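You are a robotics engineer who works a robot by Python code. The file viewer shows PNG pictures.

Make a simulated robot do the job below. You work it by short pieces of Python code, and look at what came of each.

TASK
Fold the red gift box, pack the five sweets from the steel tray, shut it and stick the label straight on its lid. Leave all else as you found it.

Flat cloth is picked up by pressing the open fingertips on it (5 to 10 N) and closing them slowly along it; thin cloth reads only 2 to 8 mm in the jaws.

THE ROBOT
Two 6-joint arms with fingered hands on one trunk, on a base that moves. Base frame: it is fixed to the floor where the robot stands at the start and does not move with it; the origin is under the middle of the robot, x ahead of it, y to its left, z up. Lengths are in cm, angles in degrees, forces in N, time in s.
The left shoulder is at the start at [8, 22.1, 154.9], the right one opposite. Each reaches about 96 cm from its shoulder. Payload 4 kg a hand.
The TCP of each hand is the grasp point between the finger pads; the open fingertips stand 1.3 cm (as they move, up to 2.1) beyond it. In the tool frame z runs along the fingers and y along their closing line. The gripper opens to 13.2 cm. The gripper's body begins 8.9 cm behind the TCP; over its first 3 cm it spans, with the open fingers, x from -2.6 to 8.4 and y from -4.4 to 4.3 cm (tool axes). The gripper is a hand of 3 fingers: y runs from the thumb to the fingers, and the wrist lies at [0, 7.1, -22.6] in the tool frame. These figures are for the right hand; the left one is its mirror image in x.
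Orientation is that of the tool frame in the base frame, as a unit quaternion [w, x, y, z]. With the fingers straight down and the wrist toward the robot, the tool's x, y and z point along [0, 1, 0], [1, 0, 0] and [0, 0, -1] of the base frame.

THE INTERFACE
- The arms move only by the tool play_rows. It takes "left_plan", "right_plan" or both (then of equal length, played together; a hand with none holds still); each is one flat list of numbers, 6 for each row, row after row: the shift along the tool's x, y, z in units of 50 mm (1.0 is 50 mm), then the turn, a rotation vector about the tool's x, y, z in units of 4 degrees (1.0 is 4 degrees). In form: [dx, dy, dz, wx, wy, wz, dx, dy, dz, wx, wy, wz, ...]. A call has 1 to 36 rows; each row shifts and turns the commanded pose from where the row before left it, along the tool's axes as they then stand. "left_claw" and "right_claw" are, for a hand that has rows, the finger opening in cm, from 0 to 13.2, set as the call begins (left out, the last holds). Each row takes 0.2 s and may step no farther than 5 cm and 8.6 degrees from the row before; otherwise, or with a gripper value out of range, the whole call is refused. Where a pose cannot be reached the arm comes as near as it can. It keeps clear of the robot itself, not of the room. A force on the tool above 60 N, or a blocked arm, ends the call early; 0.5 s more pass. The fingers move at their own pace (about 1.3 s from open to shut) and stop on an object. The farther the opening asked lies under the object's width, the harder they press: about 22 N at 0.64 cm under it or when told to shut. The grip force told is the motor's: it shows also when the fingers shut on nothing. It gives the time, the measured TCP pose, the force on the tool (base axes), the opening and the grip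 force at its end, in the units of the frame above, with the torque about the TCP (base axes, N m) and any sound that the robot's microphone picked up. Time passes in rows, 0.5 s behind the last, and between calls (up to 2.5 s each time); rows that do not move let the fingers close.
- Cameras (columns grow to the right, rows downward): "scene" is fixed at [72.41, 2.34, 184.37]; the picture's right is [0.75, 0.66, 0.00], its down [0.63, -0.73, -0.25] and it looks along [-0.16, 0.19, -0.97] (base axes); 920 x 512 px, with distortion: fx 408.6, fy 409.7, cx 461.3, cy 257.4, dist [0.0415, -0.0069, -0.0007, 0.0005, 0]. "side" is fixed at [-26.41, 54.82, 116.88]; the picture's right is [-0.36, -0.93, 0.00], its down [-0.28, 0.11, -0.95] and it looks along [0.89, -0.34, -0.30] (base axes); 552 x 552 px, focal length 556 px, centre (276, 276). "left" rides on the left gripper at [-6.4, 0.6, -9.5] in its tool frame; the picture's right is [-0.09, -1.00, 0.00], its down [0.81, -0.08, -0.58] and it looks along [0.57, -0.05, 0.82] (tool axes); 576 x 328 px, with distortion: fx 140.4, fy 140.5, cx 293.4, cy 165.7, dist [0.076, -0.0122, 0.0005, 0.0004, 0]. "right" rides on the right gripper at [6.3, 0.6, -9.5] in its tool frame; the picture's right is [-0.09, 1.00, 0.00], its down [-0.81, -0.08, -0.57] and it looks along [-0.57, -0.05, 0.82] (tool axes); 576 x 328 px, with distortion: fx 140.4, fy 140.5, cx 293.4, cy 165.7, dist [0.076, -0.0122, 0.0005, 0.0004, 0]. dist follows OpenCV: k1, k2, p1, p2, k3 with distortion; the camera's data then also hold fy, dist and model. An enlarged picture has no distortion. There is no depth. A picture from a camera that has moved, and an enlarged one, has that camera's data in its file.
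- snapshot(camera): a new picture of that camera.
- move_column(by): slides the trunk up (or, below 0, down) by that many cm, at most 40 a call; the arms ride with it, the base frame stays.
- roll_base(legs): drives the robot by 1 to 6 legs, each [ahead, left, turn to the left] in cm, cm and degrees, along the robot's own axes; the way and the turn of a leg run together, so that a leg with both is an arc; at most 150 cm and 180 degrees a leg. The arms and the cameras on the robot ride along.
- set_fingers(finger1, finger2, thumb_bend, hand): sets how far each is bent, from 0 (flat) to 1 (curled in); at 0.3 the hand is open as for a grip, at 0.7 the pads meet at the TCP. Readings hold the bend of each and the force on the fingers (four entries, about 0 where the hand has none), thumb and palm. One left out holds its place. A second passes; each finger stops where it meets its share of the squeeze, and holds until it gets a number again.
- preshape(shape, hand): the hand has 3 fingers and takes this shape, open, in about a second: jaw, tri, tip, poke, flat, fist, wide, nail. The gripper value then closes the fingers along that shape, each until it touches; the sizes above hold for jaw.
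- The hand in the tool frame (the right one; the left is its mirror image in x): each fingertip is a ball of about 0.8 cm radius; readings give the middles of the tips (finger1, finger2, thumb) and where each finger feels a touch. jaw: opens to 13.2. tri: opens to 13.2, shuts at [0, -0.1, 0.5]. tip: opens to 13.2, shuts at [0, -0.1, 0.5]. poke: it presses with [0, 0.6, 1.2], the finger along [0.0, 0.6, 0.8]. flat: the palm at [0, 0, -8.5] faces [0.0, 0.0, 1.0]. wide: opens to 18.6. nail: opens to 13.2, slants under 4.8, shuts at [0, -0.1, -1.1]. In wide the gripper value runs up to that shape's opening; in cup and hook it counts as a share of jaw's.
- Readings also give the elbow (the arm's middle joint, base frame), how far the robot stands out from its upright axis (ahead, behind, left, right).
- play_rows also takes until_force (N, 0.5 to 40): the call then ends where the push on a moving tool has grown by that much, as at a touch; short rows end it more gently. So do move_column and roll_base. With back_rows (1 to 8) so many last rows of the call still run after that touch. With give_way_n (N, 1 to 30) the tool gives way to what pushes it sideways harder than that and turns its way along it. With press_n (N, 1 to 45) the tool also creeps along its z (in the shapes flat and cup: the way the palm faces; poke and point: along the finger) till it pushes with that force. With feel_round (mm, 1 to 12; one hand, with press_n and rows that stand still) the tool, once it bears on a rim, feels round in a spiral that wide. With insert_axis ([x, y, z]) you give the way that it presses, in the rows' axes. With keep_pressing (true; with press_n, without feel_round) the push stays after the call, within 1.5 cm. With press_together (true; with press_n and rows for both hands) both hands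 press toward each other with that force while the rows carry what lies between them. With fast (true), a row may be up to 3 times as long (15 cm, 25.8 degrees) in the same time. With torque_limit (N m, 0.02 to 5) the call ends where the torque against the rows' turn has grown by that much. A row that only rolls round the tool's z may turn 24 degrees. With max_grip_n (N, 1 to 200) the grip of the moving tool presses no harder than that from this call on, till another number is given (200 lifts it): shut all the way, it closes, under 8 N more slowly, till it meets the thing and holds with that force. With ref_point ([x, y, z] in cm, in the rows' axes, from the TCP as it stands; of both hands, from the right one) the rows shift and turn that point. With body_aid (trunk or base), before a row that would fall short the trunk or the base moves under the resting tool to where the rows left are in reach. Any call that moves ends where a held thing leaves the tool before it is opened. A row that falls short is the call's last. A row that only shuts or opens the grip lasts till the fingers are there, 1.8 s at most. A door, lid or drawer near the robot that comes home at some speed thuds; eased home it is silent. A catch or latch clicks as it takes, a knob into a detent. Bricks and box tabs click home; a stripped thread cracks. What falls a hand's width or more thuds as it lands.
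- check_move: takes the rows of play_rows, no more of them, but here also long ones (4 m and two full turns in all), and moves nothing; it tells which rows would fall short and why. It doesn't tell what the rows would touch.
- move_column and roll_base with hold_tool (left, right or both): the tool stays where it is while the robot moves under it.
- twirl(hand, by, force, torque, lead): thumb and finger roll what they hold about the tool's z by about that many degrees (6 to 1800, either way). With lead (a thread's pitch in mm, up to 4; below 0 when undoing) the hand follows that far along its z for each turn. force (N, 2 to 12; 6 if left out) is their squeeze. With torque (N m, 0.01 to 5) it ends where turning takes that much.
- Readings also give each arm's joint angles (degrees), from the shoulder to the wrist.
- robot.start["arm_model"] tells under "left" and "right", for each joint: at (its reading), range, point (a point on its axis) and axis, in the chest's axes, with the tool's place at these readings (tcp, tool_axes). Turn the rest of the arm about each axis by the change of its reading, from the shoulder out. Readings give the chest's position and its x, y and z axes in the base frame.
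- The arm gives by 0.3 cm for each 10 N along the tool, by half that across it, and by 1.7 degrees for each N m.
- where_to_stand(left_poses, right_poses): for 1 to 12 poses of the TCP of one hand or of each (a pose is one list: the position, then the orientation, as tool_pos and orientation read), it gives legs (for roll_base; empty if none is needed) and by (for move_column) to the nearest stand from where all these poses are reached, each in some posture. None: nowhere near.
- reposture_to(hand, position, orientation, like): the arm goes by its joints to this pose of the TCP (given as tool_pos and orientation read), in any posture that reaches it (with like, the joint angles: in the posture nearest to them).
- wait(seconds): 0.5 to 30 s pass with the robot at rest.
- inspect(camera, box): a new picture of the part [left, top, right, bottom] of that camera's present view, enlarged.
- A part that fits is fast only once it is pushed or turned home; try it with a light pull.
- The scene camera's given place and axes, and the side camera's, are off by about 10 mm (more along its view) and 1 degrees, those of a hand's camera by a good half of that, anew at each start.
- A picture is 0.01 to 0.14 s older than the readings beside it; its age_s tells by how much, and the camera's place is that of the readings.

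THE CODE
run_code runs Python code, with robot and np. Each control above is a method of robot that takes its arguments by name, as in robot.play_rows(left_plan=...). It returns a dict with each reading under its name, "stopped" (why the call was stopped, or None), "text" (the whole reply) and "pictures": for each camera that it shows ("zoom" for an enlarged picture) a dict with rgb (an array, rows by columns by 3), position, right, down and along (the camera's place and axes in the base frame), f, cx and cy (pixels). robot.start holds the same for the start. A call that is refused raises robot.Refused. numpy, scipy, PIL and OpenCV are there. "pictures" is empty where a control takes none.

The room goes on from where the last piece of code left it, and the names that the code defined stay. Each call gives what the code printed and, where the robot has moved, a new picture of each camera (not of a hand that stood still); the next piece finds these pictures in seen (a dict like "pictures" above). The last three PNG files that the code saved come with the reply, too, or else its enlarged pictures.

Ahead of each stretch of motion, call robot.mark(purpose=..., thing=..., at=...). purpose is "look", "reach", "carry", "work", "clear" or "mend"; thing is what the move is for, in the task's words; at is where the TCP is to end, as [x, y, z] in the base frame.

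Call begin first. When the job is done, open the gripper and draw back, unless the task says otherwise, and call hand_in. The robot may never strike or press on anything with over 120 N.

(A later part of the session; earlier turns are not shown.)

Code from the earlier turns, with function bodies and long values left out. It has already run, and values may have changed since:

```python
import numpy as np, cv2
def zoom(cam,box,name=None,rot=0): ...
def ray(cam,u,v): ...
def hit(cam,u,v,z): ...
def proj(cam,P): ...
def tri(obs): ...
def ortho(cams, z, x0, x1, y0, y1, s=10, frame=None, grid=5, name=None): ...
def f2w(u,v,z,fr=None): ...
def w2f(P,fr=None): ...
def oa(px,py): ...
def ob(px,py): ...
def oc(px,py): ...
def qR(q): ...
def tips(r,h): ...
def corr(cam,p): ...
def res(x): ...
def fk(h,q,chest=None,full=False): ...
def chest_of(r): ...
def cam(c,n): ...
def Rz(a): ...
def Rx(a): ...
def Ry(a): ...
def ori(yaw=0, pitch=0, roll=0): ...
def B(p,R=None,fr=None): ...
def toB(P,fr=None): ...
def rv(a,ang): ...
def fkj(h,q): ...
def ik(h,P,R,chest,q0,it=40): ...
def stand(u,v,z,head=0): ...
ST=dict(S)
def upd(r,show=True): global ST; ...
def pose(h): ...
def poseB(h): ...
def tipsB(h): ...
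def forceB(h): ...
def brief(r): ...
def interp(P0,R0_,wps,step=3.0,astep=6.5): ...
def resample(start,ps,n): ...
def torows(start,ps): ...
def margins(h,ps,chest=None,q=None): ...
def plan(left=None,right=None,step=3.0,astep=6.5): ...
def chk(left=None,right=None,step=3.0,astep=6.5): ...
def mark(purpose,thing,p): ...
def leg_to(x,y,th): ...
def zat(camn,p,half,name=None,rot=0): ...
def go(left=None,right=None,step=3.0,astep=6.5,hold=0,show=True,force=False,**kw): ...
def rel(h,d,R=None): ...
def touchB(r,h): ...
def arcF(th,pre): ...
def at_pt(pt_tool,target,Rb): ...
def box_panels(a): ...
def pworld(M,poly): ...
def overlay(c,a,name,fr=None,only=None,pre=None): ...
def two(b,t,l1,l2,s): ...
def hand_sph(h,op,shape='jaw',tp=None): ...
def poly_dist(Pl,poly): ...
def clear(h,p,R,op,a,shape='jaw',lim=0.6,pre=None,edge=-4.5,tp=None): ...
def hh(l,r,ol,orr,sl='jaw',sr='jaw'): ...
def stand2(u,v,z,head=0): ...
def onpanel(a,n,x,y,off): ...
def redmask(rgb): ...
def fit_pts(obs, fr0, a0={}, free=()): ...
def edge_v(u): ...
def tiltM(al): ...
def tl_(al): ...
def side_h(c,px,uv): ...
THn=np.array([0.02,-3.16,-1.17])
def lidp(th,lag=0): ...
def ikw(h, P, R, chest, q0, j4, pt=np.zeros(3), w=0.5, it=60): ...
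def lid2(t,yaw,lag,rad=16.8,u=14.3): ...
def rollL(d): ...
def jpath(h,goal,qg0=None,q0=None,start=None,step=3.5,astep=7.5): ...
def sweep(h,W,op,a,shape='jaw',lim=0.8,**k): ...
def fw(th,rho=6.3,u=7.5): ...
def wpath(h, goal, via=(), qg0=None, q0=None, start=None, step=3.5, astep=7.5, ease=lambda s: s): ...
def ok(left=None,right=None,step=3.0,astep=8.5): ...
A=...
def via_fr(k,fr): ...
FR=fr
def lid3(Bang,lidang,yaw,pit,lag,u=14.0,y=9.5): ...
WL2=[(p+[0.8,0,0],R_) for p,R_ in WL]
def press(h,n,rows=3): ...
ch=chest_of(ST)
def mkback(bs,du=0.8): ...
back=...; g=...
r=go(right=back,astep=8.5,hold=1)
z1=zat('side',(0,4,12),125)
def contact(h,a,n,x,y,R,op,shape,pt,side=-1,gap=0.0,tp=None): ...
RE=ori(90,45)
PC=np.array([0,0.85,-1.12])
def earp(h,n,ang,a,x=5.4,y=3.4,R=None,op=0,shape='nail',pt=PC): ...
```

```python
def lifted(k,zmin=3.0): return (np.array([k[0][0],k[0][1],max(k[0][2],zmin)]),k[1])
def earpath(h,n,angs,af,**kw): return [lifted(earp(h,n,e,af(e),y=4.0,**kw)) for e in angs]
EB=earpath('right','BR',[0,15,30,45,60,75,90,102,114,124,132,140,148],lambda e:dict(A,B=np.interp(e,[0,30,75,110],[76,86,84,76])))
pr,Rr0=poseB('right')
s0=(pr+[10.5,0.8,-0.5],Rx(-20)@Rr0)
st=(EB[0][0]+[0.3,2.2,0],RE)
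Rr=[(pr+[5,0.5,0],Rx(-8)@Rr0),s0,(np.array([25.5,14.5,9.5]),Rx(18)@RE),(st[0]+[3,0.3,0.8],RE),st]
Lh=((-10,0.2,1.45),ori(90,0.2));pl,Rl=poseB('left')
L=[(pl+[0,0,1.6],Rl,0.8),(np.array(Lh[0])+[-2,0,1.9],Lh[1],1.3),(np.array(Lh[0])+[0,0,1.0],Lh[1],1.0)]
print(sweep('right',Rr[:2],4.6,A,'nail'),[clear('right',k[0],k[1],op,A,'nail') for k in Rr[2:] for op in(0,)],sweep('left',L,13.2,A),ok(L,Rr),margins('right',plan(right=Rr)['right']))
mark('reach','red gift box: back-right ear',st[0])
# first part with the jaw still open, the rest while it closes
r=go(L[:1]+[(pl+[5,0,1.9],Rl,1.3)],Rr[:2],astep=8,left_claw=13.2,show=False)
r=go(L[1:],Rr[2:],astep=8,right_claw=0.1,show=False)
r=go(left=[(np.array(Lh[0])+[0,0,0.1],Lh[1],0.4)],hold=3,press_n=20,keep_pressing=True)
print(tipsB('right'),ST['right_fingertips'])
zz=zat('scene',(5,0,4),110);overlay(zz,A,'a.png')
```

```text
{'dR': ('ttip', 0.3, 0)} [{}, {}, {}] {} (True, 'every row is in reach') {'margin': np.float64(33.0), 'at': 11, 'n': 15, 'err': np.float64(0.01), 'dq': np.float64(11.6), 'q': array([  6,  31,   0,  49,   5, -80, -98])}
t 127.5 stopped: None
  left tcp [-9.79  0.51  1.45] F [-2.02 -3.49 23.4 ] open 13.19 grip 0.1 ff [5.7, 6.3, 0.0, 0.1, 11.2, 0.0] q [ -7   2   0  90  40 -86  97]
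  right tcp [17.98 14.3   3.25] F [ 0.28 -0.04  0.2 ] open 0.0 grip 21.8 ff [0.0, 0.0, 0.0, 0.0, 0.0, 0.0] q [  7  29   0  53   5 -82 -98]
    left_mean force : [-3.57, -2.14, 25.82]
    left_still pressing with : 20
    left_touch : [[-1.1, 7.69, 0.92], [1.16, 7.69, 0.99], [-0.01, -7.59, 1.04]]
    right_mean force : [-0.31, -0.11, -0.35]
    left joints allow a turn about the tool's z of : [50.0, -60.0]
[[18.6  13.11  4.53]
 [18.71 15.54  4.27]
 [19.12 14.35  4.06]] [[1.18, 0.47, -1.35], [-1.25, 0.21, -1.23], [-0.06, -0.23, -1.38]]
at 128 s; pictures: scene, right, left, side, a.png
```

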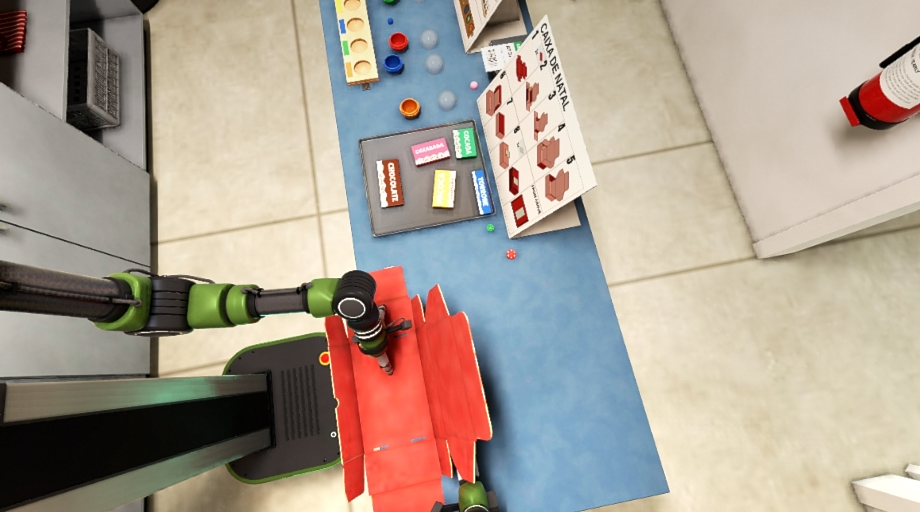

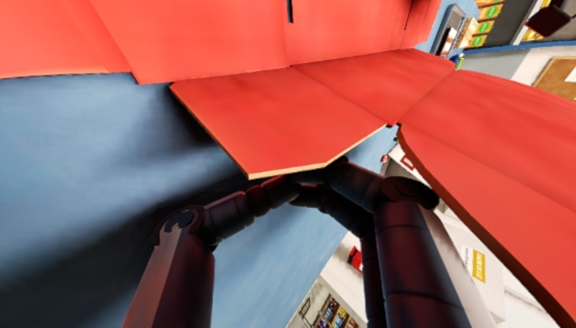

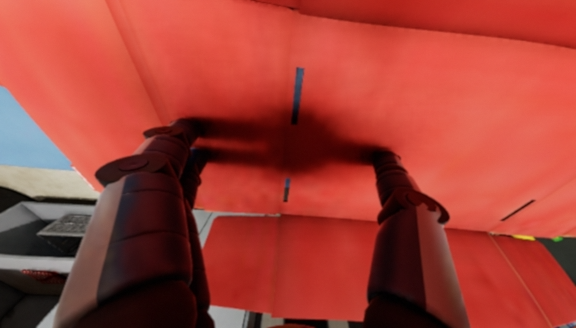

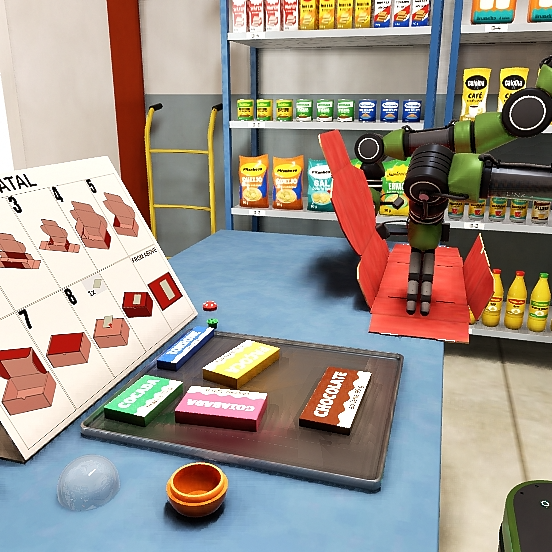

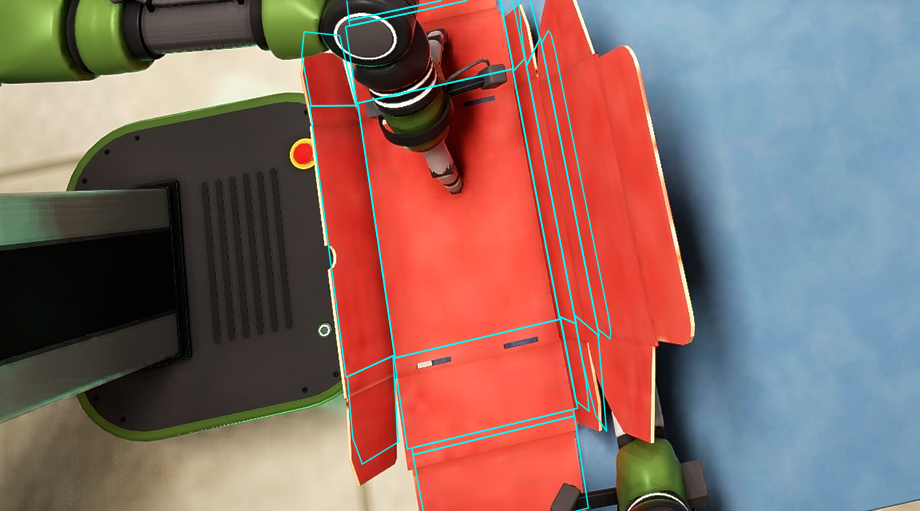

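```python
z1=zat('side',(0,4,12),125,'b.png');zz=zat('scene',(0,2,4),140,'a.png')
```

```text
at 130 s; pictures: b.png, a.png
```

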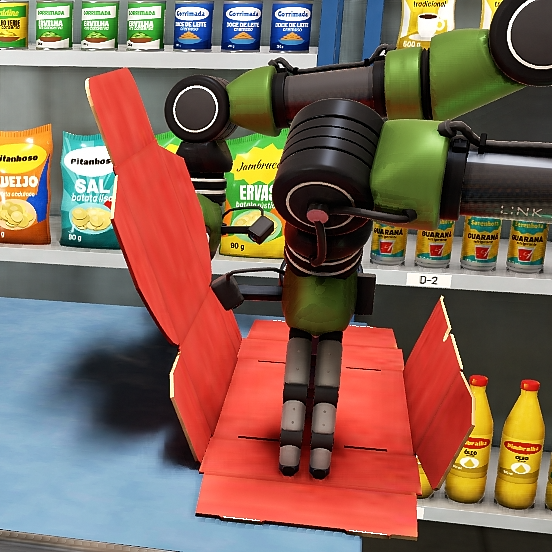

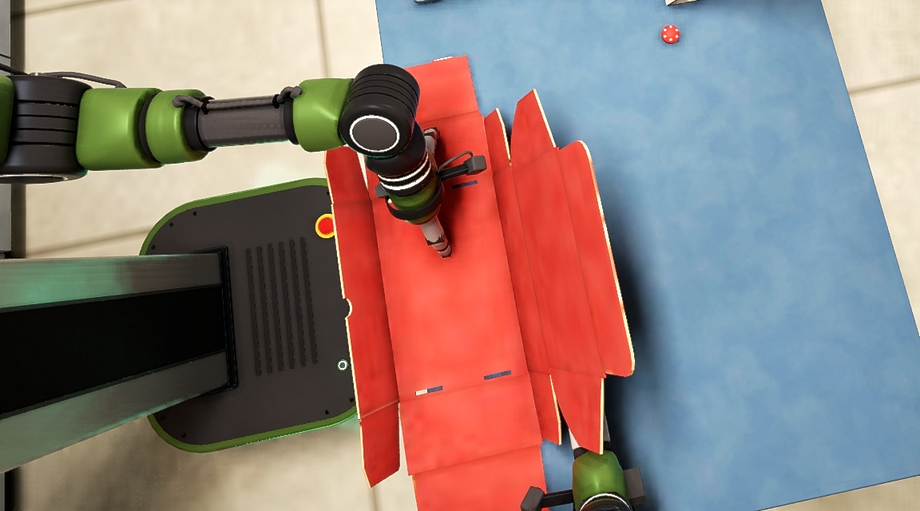

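```python
fr,A_=fit_pts([(zz,('base',12,4.35),(497.5,375.5)),(zz,('base',12,-4.35),(429.5,391)),(zz,('iL',-8.05,7.6),(465,55)),(zz,('R',8.25,-8.35),(408,476)),(zz,('dL',-7.2,12.85),(534,89)),(zz,('dR',7.2,12.85),(602,452)),(zz,('BR',7.75,6.3),(560,443)),(zz,('BL',-7.75,6.3),(498,109)),(zz,('lid',11.6,16.05),(606,376)),(zz,('F',1,-8.1),(347,317)),(zz,('F',-1,-8.1),(344,299)),(zz,('FR',7.75,-6.3),(371,486)),
(z1,('iL',-8.05,7.6),(195,511)),(z1,('iL',-8.05,-7.6),(417,535)),(z1,('dL',-7.2,12.85),(113,218)),(z1,('BL',-7.75,6.3),(172,397)),(z1,('F',-12.35,-8.1),(462,370)),(z1,('FL',-7.75,-6.3),(473,427))],FR,dict(A,B=63),('B','lid','F','FL','FR','dR'))
FR=fr;A.update(A_);print([round(float(edge_v(u)),1) for u in(-29,-19,0,19,29)])
print(tipsB('left'),tipsB('right'),clear('right',*poseB('right'),0,A,'nail',lim=1.5))
```

```text
fit [ 62.32 -12.47] -36.81 {'B': 65.1, 'F': 69.5, 'lid': 3.4, 'FL': -8.3, 'FR': -7.8, 'dR': 5.6} res 0.35
[-3.9, -4.1, -4.5, -4.8, -5.0]
[[-19.29   1.72   0.97]
 [-19.26  -0.84   0.99]
 [ -4.15   0.54   1.05]] [[16.64 13.26  4.53]
 [16.74 15.69  4.27]
 [17.16 14.5   4.06]] {'BR': ('fmid', 0.7), 'dR': ('fprox', -0.3), 'table': ('tprox', 1.3)}
at 130 s; pictures: none, as the robot has not moved
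```

```python
PC=np.array([0,1.05,-1.12])
angs=[0,15,30,45,60,75,90,102,114,124,132,140,148]
EB=earpath('right','BR',angs,lambda e:dict(A,B=np.interp(e,[0,30,75,110,140],[70,84,82,72,68])),op=0.5,pt=PC)
print(np.array([k[0] for k in EB]))
print([clear('right',*k,0.5,dict(A,B=b,BR=e),'nail',lim=0.3) for k,e,b in zip(EB[::3],angs[::3],(70,84,80,70,68))])
mark('work','red gift box: fold in the back-right ear',EB[-1][0])
r=go(right=EB[:9],step=1.6,right_claw=0.5)
print(touchB(r,'right'))
zz=zat('scene',(8,2,4),80);overlay(zz,dict(A,B=72,BR=114),'a.png',only=('base','B','BR','R','F','FR'))
```

```text
[[17.7  13.15  3.  ]
 [18.33 10.73  3.  ]
 [18.27  8.21  3.  ]
 [17.85  6.64  3.  ]
 [16.94  5.23  3.01]
 [15.57  4.14  3.21]
 [13.87  3.82  3.65]
 [12.81  3.91  3.97]
 [11.66  4.19  4.17]
 [10.68  4.51  4.2 ]
 [ 9.93  4.89  4.16]
 [ 9.3   5.27  4.11]
 [ 8.71  5.63  3.96]]
[{'BR': ('fmid', 0.1)}, {'BR': ('fmid', 0.0)}, {'BR': ('fmid', 0.0)}, {'BR': ('fmid', 0.0)}, {'BR': ('ftip', 0.0)}]
t 134.8 stopped: None
  left tcp [-11.77   0.53   1.34] F [ 0.66 -0.88 17.5 ] open 13.19 grip 0.1 ff [3.6, 7.0, 0.0, 0.0, 7.8, 0.0] q [ -7   2   0  90  39 -86  98]
  right tcp [11.48  4.16  4.11] F [0.98 0.36 0.6 ] open 0.51 grip 0.0 ff [0.1, 0.8, 0.0, 0.0, 0.0, 0.0] q [  2   9   0  83   5 -92 -93]
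    left_still pressing with : 20
    left_touch : [[-1.04, 7.32, 1.23], [1.18, 7.55, 1.13], [0.01, -7.53, 1.1]]
    right_touch : [None, [-1.64, 3.63, -0.82], None]
    right joints allow a turn about the tool's z of : [40.0, -70.0]
[None, array([9.49, 5.8 , 7.25]), None]
at 135 s; pictures: scene, right, side, a.png
```

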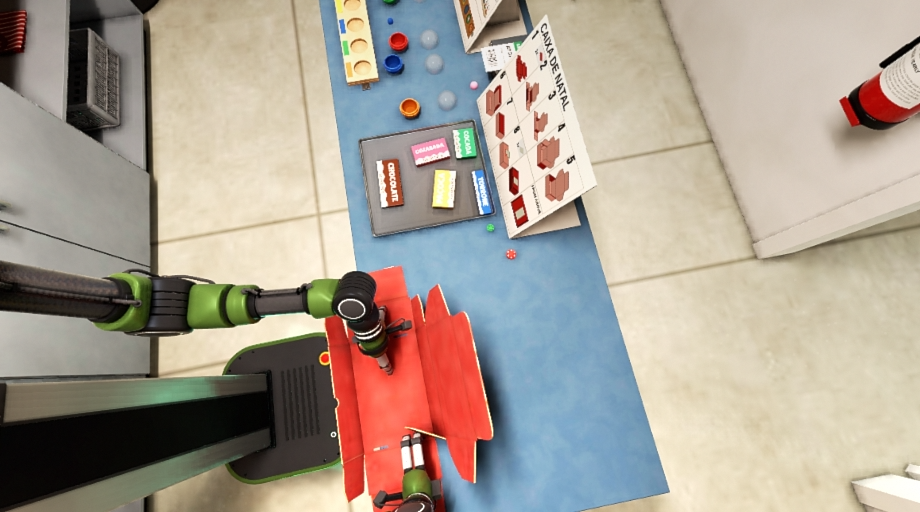

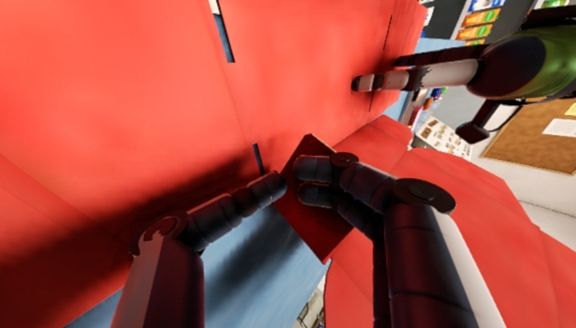

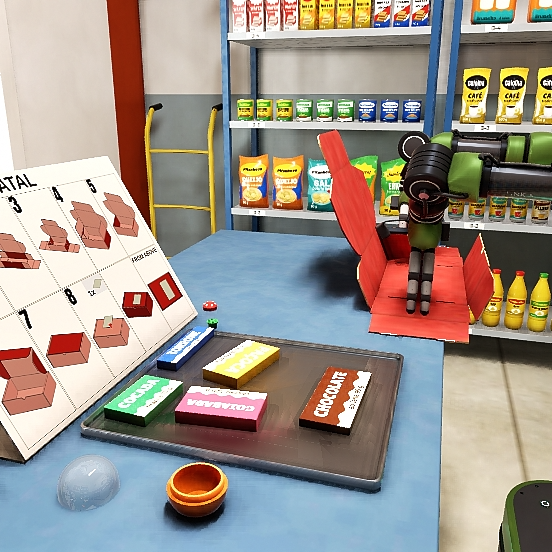

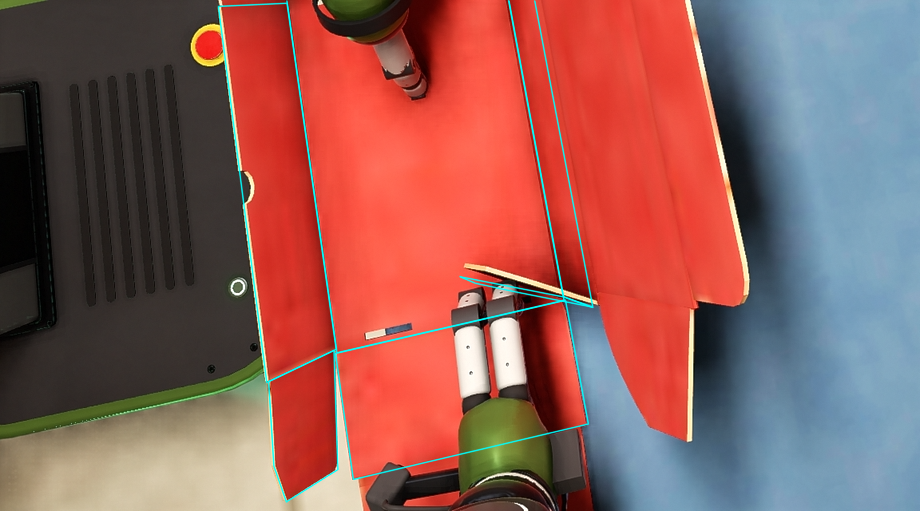

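```python
r=go(right=EB[9:],step=1.0,until_force=4)
print(touchB(r,'right'))
zz=zat('scene',(8,2,4),80);overlay(zz,dict(A,B=65,BR=148),'a.png',only=('base','B','BR','R','F','FR'))
```

```text
t 136.7 stopped: None
  left tcp [-11.77   0.54   1.35] F [ 0.2 -1.6 20.4] open 13.18 grip 0.1 ff [3.7, 7.1, 0.0, 0.0, 9.0, 0.1] q [ -7   2   0  90  39 -86  97]
  right tcp [8.83 5.72 3.7 ] F [ 1.12 -1.16  0.5 ] open 0.5 grip 0.0 ff [0.1, 0.6, 0.1, 0.0, 0.0, 0.1] q [ -1  11   0  80   5 -91 -89]
    left_still pressing with : 20
    left_touch : [[-1.09, 7.4, 1.18], [1.17, 7.58, 1.2], [-0.04, -7.51, 1.01]]
    right_touch : [None, [-1.57, 1.31, -0.27], None]
    right joints allow a turn about the tool's z of : [50.0, -70.0]
[None, array([8.1 , 7.29, 4.81]), None]
at 137 s; pictures: scene, right, side, a.png
```

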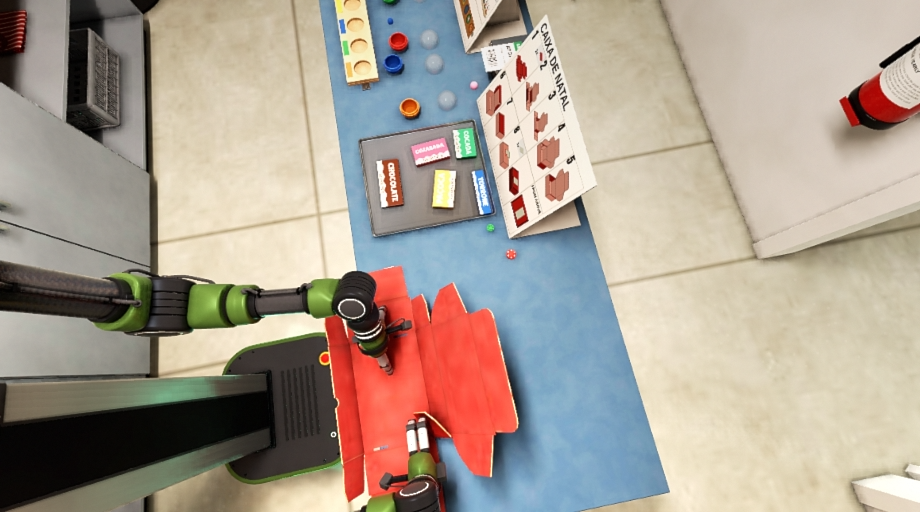

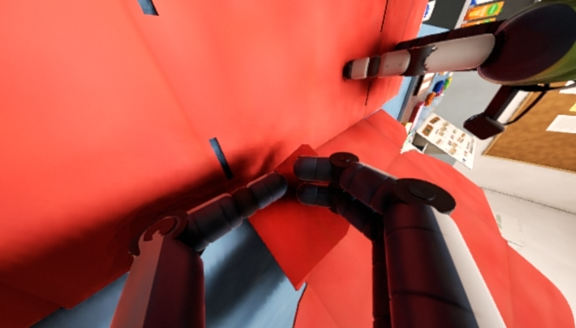

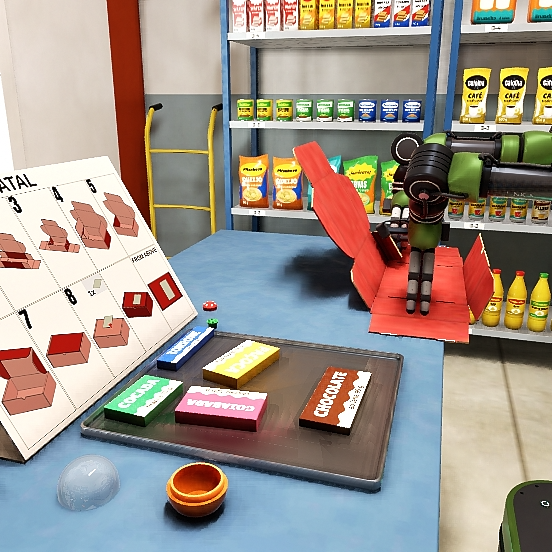

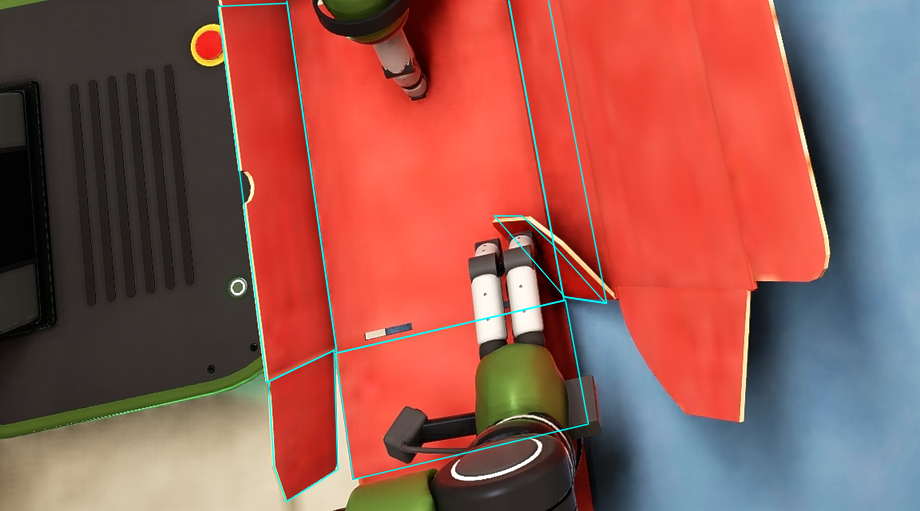

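```python
A.update(B=62,BR=75)
EF=earpath('right','FR',angs,lambda e:dict(A,F=np.interp(e,[0,30,75,110,140],[72,84,80,70,64])),op=0.5,pt=PC)
trans=[EB[10],EB[8],EB[6],(np.array([17,3.0,3.6]),RE,2.0),(np.array([22,-2,3.6]),RE),(np.array([23.3,-9,3.4]),RE),(np.array([22.3,-14,3.2]),RE),(np.array([18.6,-14.6,3.0]),RE)]
print(sweep('right',trans[4:],0.5,A,'nail'),np.array([k[0] for k in EF]))
mark('reach','red gift box: front-right ear',trans[-1][0])
r=go(right=trans,step=2.8,show=False)
zz=zat('scene',(8,2,4),80);overlay(zz,A,'a.png',only=('base','B','BR','R','F','FR'))
mark('work','red gift box: fold in the front-right ear',EF[-1][0])
r=go(right=EF,step=1.6,hold=1)
print(touchB(r,'right'))
zz=zat('scene',(8,0,4),80);overlay(zz,dict(A,F=64,FR=148),'b.png',only=('base','B','BR','R','F','FR'))
```

```text
{'BR': ('ttip', -0.7, 0), 'FR': ('ftip', 0.7, 11)} [[ 17.7  -12.88   3.  ]
 [ 18.31 -10.61   3.  ]
 [ 18.27  -8.21   3.  ]
 [ 17.86  -6.7    3.  ]
 [ 16.96  -5.35   3.08]
 [ 15.59  -4.31   3.35]
 [ 13.87  -4.     3.8 ]
 [ 12.79  -4.11   4.11]
 [ 11.62  -4.43   4.32]
 [ 10.62  -4.84   4.36]
 [  9.91  -5.24   4.35]
 [  9.29  -5.68   4.29]
 [  8.69  -6.03   4.12]]
t 145.9 stopped: None
  left tcp [-11.97   0.61   1.34] F [-4.08  1.44 19.3 ] open 13.18 grip 0.1 ff [3.6, 7.1, 0.0, 0.0, 9.2, 0.0] q [ -7   2   0  90  39 -86  98]
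  right tcp [ 8.68 -6.11  4.03] F [-1.64 -1.48  0.9 ] open 0.5 grip 0.2 ff [0.0, 1.4, 0.1, 0.1, 0.0, 0.0] q [ -1  -7   0 102   5 -94 -89]
    left_still pressing with : 20
    left_touch : [[-1.1, 7.41, 1.13], [1.17, 7.56, 1.1], [-0.04, -7.47, 1.12]]
    right_touch : [None, [-1.57, 0.47, -0.33], None]
    right joints allow a turn about the tool's z of : [30.0, -70.0]
[None, array([ 8.58, -4.54,  4.59]), None]
at 146 s; pictures: scene, right, side, a.png, b.png
```

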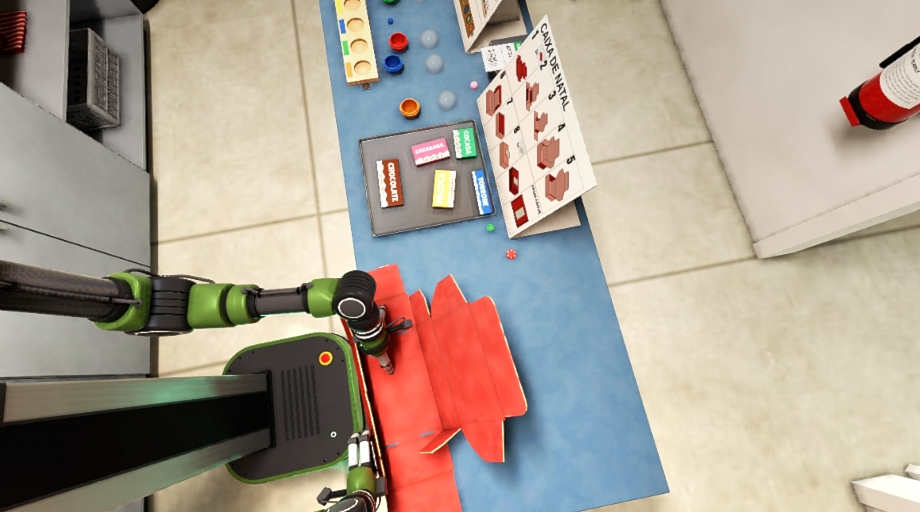

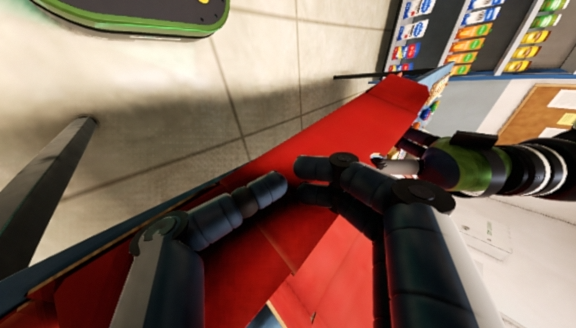

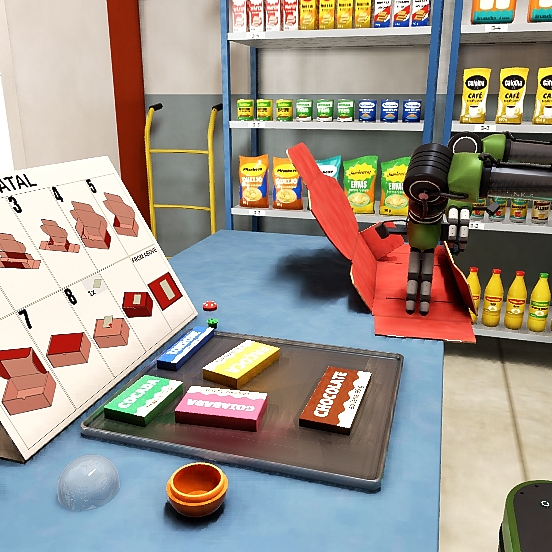

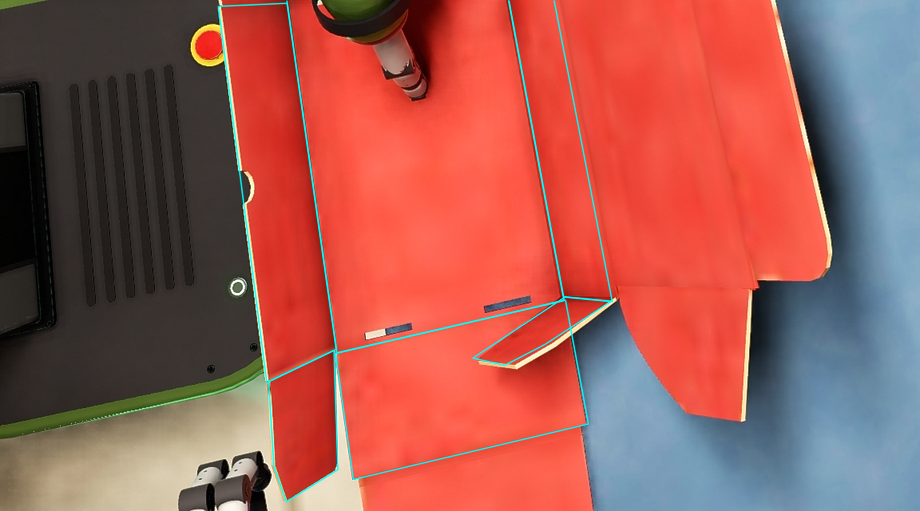

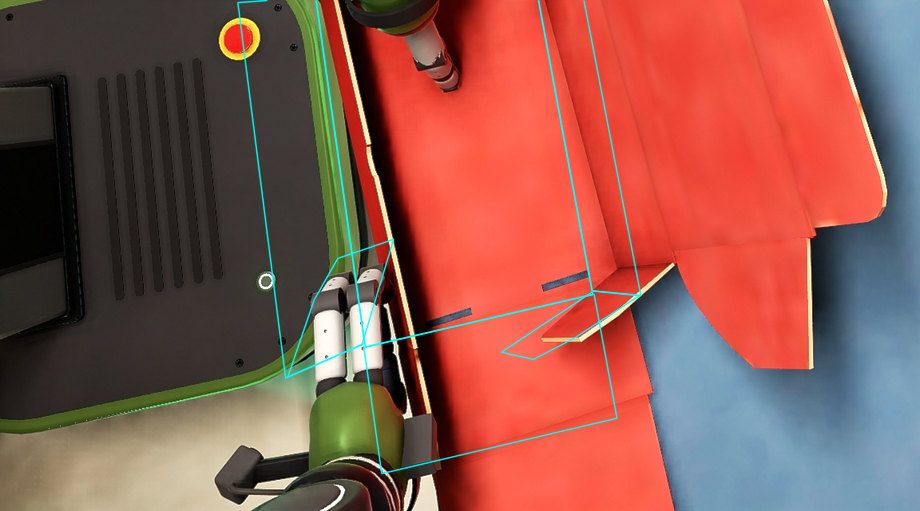

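```python
RE2=Rx(38)@RE
W=[((9.5,-9,4),RE,1.5),((12,-12,3.6),Rx(10)@RE,2),((18.5,-13.0,2.6),RE2,2)]
print(margins('right',plan(right=W)['right']))
mark('mend','red gift box: front-right ear',W[-1][0])
r=go(right=W,astep=7)
zz=zat('scene',(2,2,4),125,'a.png');z1=zat('side',(0,4,12),125,'b.png')
```

```text
{'margin': np.float64(20.8), 'at': 0, 'n': 10, 'err': np.float64(0.02), 'dq': np.float64(12.0), 'q': array([  34,  -30,    0,  109,   32,  -53, -140])}
right {'margin': np.float64(20.8), 'at': 0, 'n': 9, 'err': np.float64(0.02), 'dq': np.float64(14.7), 'q': array([  34,  -30,    0,  109,   32,  -53, -140])}
Traceback (most recent call last):
  File "code73", line 6, in <module>
    r=go(right=W,astep=7)
  File "code17", line 10, in go
    raise RuntimeError('not moved: '+t)
RuntimeError: not moved: right hand would fall short: row 7, 8, 9 (row 7: the arm would meet the robot's body; short by 0.8 cm and 3.0 degrees; the last pose is in reach with the trunk moved by 10.0 cm; with body_aid the robot looks for a place from which the rows are in reach)
right fingertips at the last pose, as now bent (base frame): [[68.3, -35.6, 85.2], [69.4, -34.1, 86.6], [70.7, -35.1, 84.7]]
at 146 s; pictures: scene, side
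```

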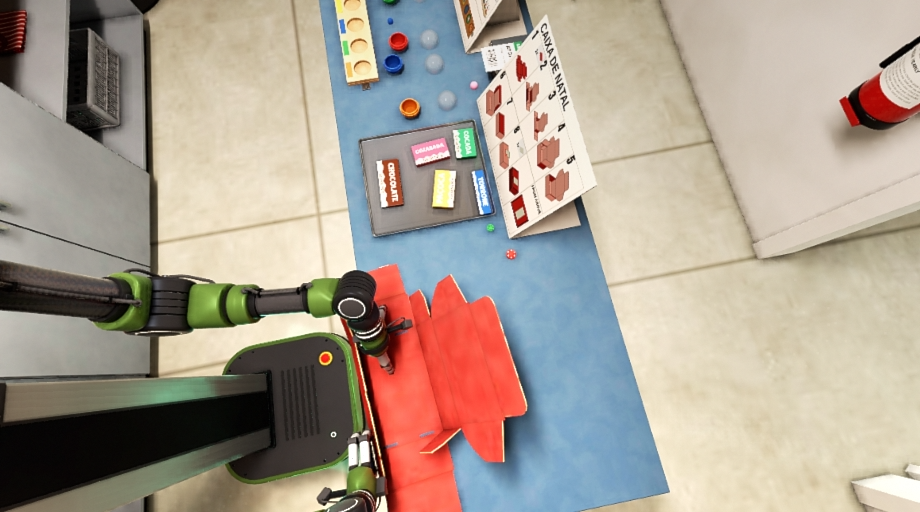

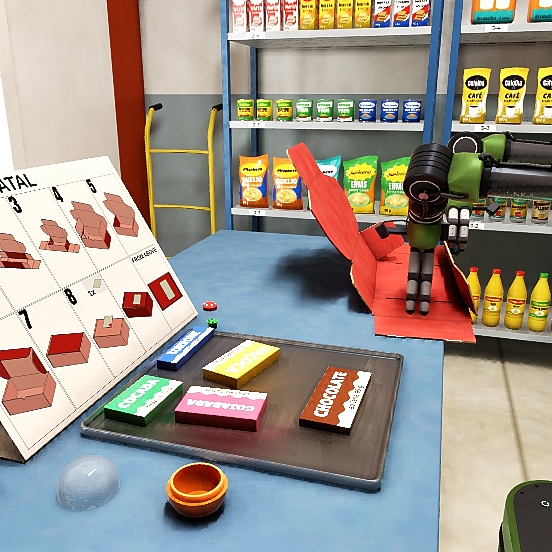

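```python
RT=ori(58,34)
k=at_pt(THn,(27.5,-11.0,2.2),RT)
W=[((9.5,-9,4),RE,1.5),((13,-12.2,3.8),RE,2),((20,-13.5,3.8),ori(75,42)),(k[0]+[0,-3,0],ori(62,36))]
print(margins('right',plan(right=W)['right']),ok(right=W))
mark('mend','red gift box: front-right ear',W[-1][0])
r=go(right=W[:3],astep=7,show=False)
r=go(right=W[3:],astep=7,right_claw=4.6,hold=1)
zz=zat('scene',(2,2,4),125,'a.png');z1=zat('side',(0,4,12),125,'b.png')
```

```text
{'margin': np.float64(20.8), 'at': 0, 'n': 12, 'err': np.float64(0.02), 'dq': np.float64(4.6), 'q': array([ 25, -17,   0, 111,  -4, -94, -88])} (True, 'every row is in reach')
t 149.5 stopped: None
  left tcp [-11.95   0.6    1.35] F [-2.2  1.1 20.4] open 13.2 grip 0.1 ff [3.9, 6.6, 0.0, 0.0, 9.6, 0.0] q [ -7   2   0  90  39 -86  98]
  right tcp [ 24.54 -12.05   3.2 ] F [-0.66 -0.12 -0.3 ] open 4.6 grip 0.1 ff [0.0, 0.1, 0.0, 0.1, 0.0, 0.1] q [ 25 -18   0 112  -4 -94 -88]
    left_still pressing with : 20
    left_touch : [[-1.06, 7.4, 1.04], [1.17, 7.61, 1.05], [0.03, -7.56, 1.12]]
    right joints allow a turn about the tool's z of : [30.0, -30.0]
at 149 s; pictures: scene, right, side, a.png, b.png
```

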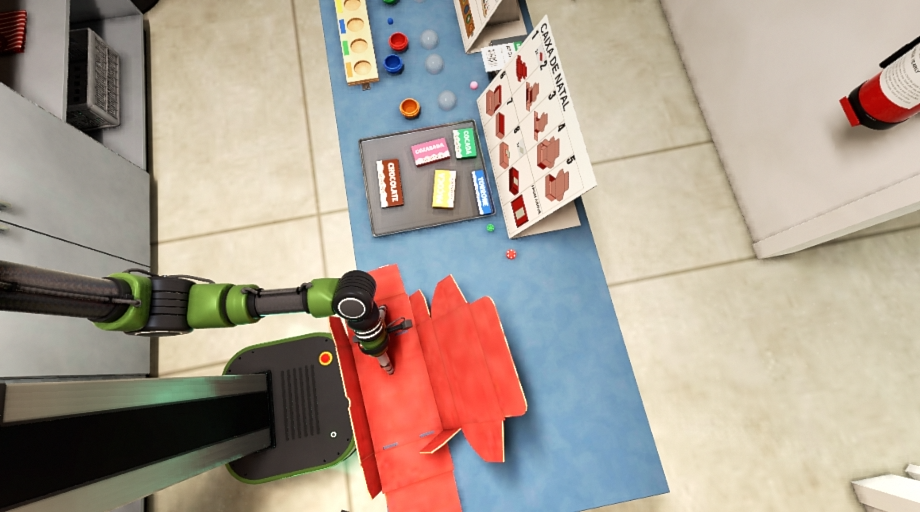

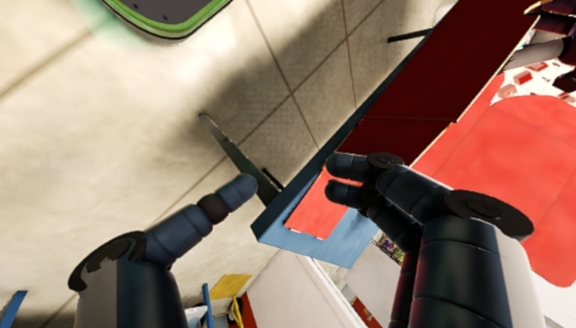

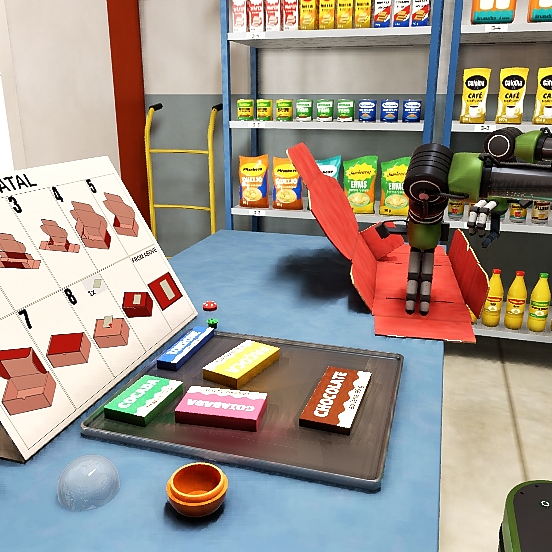

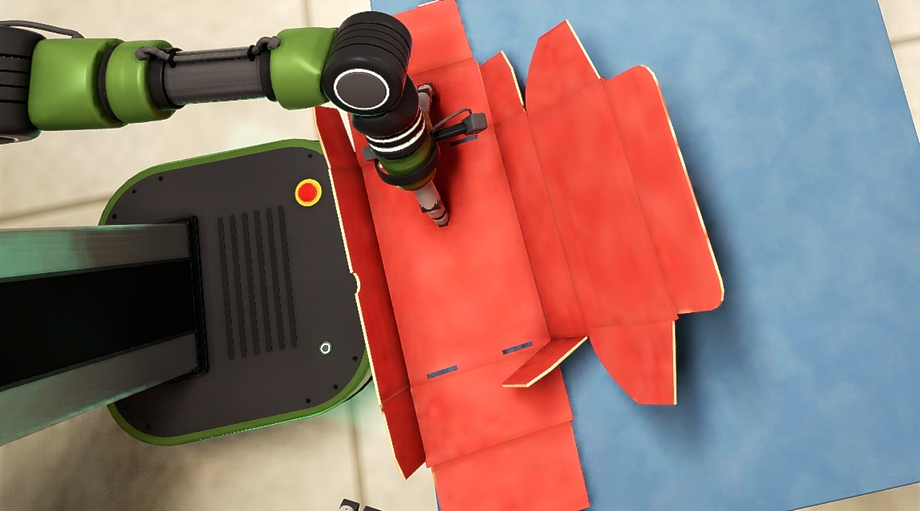

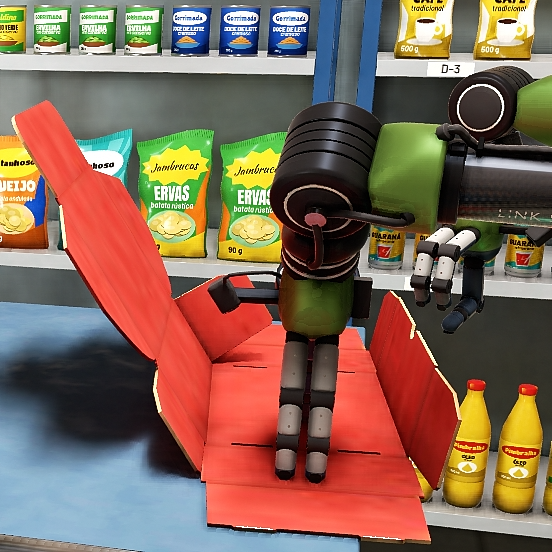

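```python
fr,A_=fit_pts([(zz,('base',12,4.35),(517.5,348)),(zz,('base',12,-4.35),(442,372)),(zz,('R',8.25,-8.35),(427,467)),(zz,('R',8.25,8.35),(573,420)),(zz,('L',-8.25,8.35),(479,63)),(zz,('dL',-7.2,12.85),(566,19)),(zz,('dR',7.2,12.85),(675,404)),(zz,('BR',7.75,6.3),(527,386)),(zz,('BR',7.75,0.3),(503,385)),(zz,('BL',-7.75,6.3),(502,51)),(zz,('lid',11.6,16.05),(678,318)),(zz,('F',1,-8.1),(356,293)),(zz,('F',-1,-8.1),(352,272)),(zz,('FR',7.75,-6.3),(407,477)),
(z1,('iL',-8.05,7.6),(207,523)),(z1,('iL',-8.05,-7.6),(430,541)),(z1,('dL',-7.2,12.85),(63,247)),(z1,('BL',-7.75,6.3),(158,409)),(z1,('F',-12.35,-8.1),(436,367)),(z1,('FL',-7.75,-6.3),(460,419))],FR,dict(A,B=55,F=78,BR=65),('B','lid','F','FL','FR','dR','BR'))
FR=fr;A.update(A_);print([round(float(edge_v(u)),1) for u in(-29,-19,0,19,29)])
def thumb_ear(h,n,e,a,yaw,x=6.4,y=1.7,pitch=34):
    sx=1 if n[1]=='R' else -1;sy=1 if n[0]=='B' else -1
    tip=onpanel(dict(a,**{n:e}),n,sx*x,sy*y,-0.95);tip[2]=max(tip[2],1.75)
    return at_pt(THn,tip,ori(yaw,pitch))
ea=[-8,8,24,40,56,72,88,104,118,130,140,148]
Ff=lambda e:np.interp(e,[-8,15,60,110,148],[76,82,78,72,66])
EF=[thumb_ear('right','FR',e,dict(A,F=Ff(e)),np.interp(e,[0,90,148],[50,85,100])) for e in ea]
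for e,k in zip(ea,EF): print(e,k[0],clear('right',*k,4.6,dict(A,F=Ff(e),FR=e),'nail',lim=0.5,edge=-6),hh(poseB('left'),k,13.2,4.6,'jaw','nail')[0])
```

```text
fit [ 62.84 -11.22] -32.43 {'B': 56.7, 'F': 79.7, 'lid': 0.5, 'FL': -8.6, 'FR': 2.4, 'dR': 6.0, 'BR': 71.9} res 0.45
[-3.1, -4.0, -5.8, -7.6, -8.6]
-8 [16.06 -8.32  2.55] {'FR': ('ttip', -0.1)} 17.8
8 [16.21 -6.61  2.59] {'FR': ('ttip', 0.0)} 17.4
24 [15.78 -5.11  2.87] {'FR': ('ttip', 0.0)} 16.6
40 [14.89 -3.85  3.2 ] {'FR': ('ttip', 0.0)} 15.6
56 [13.61 -2.87  3.55] {'FR': ('ttip', 0.0)} 14.2
72 [12.03 -2.31  3.92] {'FR': ('ttip', 0.0)} 12.7
88 [10.27 -2.22  4.25] {'FR': ('ttip', 0.1)} 11.1
104 [ 8.45 -2.51  4.46] {'FR': ('ttip', 0.1)} 9.3
118 [ 6.91 -3.16  4.54] {'FR': ('ttip', 0.1)} 7.9
130 [ 5.7  -4.01  4.5 ] {'FR': ('ttip', 0.1)} 7.0
140 [ 4.81 -4.87  4.36] {'FR': ('ttip', 0.1)} 6.4
148 [ 4.2  -5.66  4.18] {'FR': ('ttip', 0.1)} 6.3
at 149 s; pictures: none, as the robot has not moved
```

```python
A.update(F=76,FR=0)
ap=[(EF[0][0]+[8.0,-0.6,0.5],ori(54,34)),(EF[0][0]+[0.3,-0.5,0],EF[0][1],2.5)]
print(sweep('right',ap,4.6,A,'nail'),ok(right=ap+EF))
mark('work','red gift box: fold in the front-right ear',EF[-1][0])
r=go(right=ap+EF[1:6],step=2.0,astep=8)
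print(touchB(r,'right'))
zz=zat('scene',(8,-2,4),80);overlay(zz,dict(A,F=78,FR=56),'a.png',only=('base','B','BR','R','F','FR'))
```

```text
{'FR': ('ftip', -0.0, 3)} (True, 'every row is in reach')
t 153.8 stopped: None
  left tcp [-11.59   0.16   1.31] F [-1.81  0.98 19.7 ] open 13.14 grip 0.0 ff [3.7, 6.3, 0.0, 0.1, 9.9, 0.0] q [ -7   2   0  90  39 -86  98]
  right tcp [12.21 -2.45  3.63] F [-0.31 -0.08 -0.3 ] open 4.54 grip 0.0 ff [0.0, 0.1, 0.0, 0.0, 0.9, 0.0] q [ -3   1   0  95  -6 -97 -81]
    left_still pressing with : 20
    left_touch : [[-1.09, 7.36, 1.07], [1.18, 7.6, 1.08], [-0.02, -7.63, 1.02]]
    right_touch : [None, None, [-0.15, -2.49, -0.89]]
    right joints allow a turn about the tool's z of : [30.0, -80.0]
[None, None, array([14.75, -2.83,  2.98])]
at 154 s; pictures: scene, right, side, a.png
```

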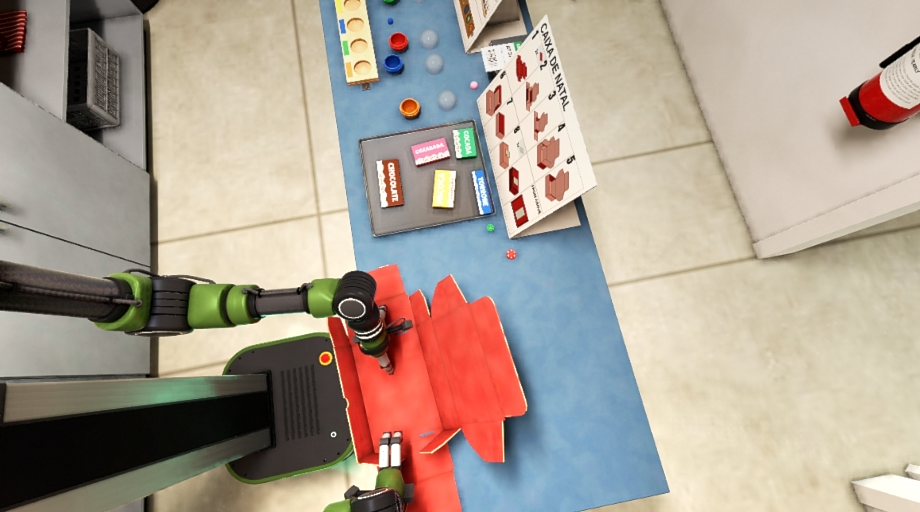

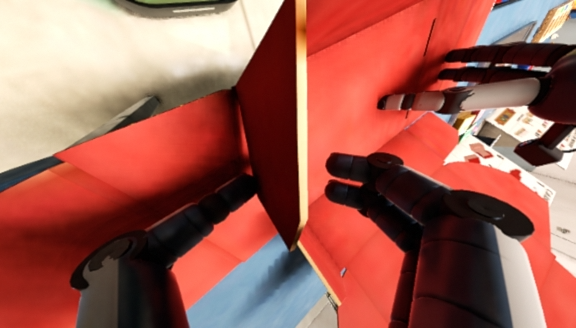

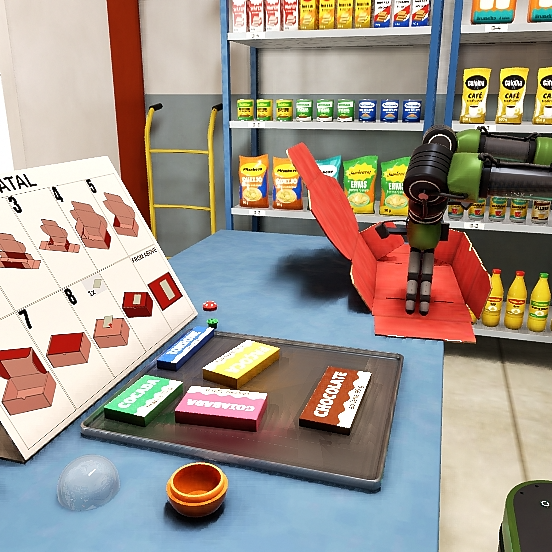

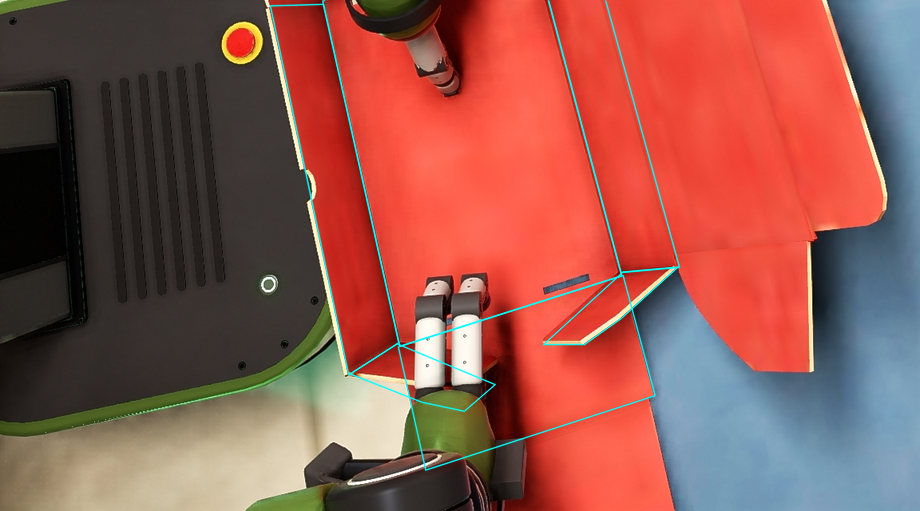

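```python
r=go(right=EF[6:],step=2.0,astep=8,hold=1,show=False);print(r['stopped'],touchB(r,'right'),ST['right_finger forces'])
zz=zat('scene',(6,-2,4),80);overlay(zz,dict(A,F=70,FR=148),'a.png',only=('base','B','BR','R','F','FR'))
A.update(FR=73,F=75)
Rs=((12.3,-0.2,1.45),ori(90,0.2))
W=[EF[9],EF[7],EF[6],(EF[5][0]+[0.3,0,0.3],ori(84,32)),((12.8,-1.0,4.4),ori(88,18),1.0),((12.3,-0.2,3.6),Rs[1],1.0),((12.3,-0.2,2.4),Rs[1],1.0)]
print(clear('right',*Rs,13.2,A,lim=1.0),[clear('right',w[0],w[1],op,A,'nail',lim=.5) for w,op in zip(W[3:],(4.6,9,13,13.2))],ok(right=W),margins('right',plan(right=W)['right']))
```

```text
None [None, None, array([ 6.96, -5.64,  2.66])] [0.0, 0.1, 0.1, 0.1, 0.6, 0.0]
{'base': ('ftip', -0.1), 'R': ('ttip', -0.0), 'sR': ('ttip', 0.5), 'iR': ('ttip', 1.0), 'table': ('ftip', 0.2)} [{'FR': ('ttip', 0.4)}, {}, {}, {}] (True, 'every row is in reach') {'margin': np.float64(12.3), 'at': 10, 'n': 13, 'err': np.float64(0.01), 'dq': np.float64(5.8), 'q': array([ -21,    9,    0,   82,  -39, -101,  -79])}
at 156 s; pictures: scene, right, side, a.png
```

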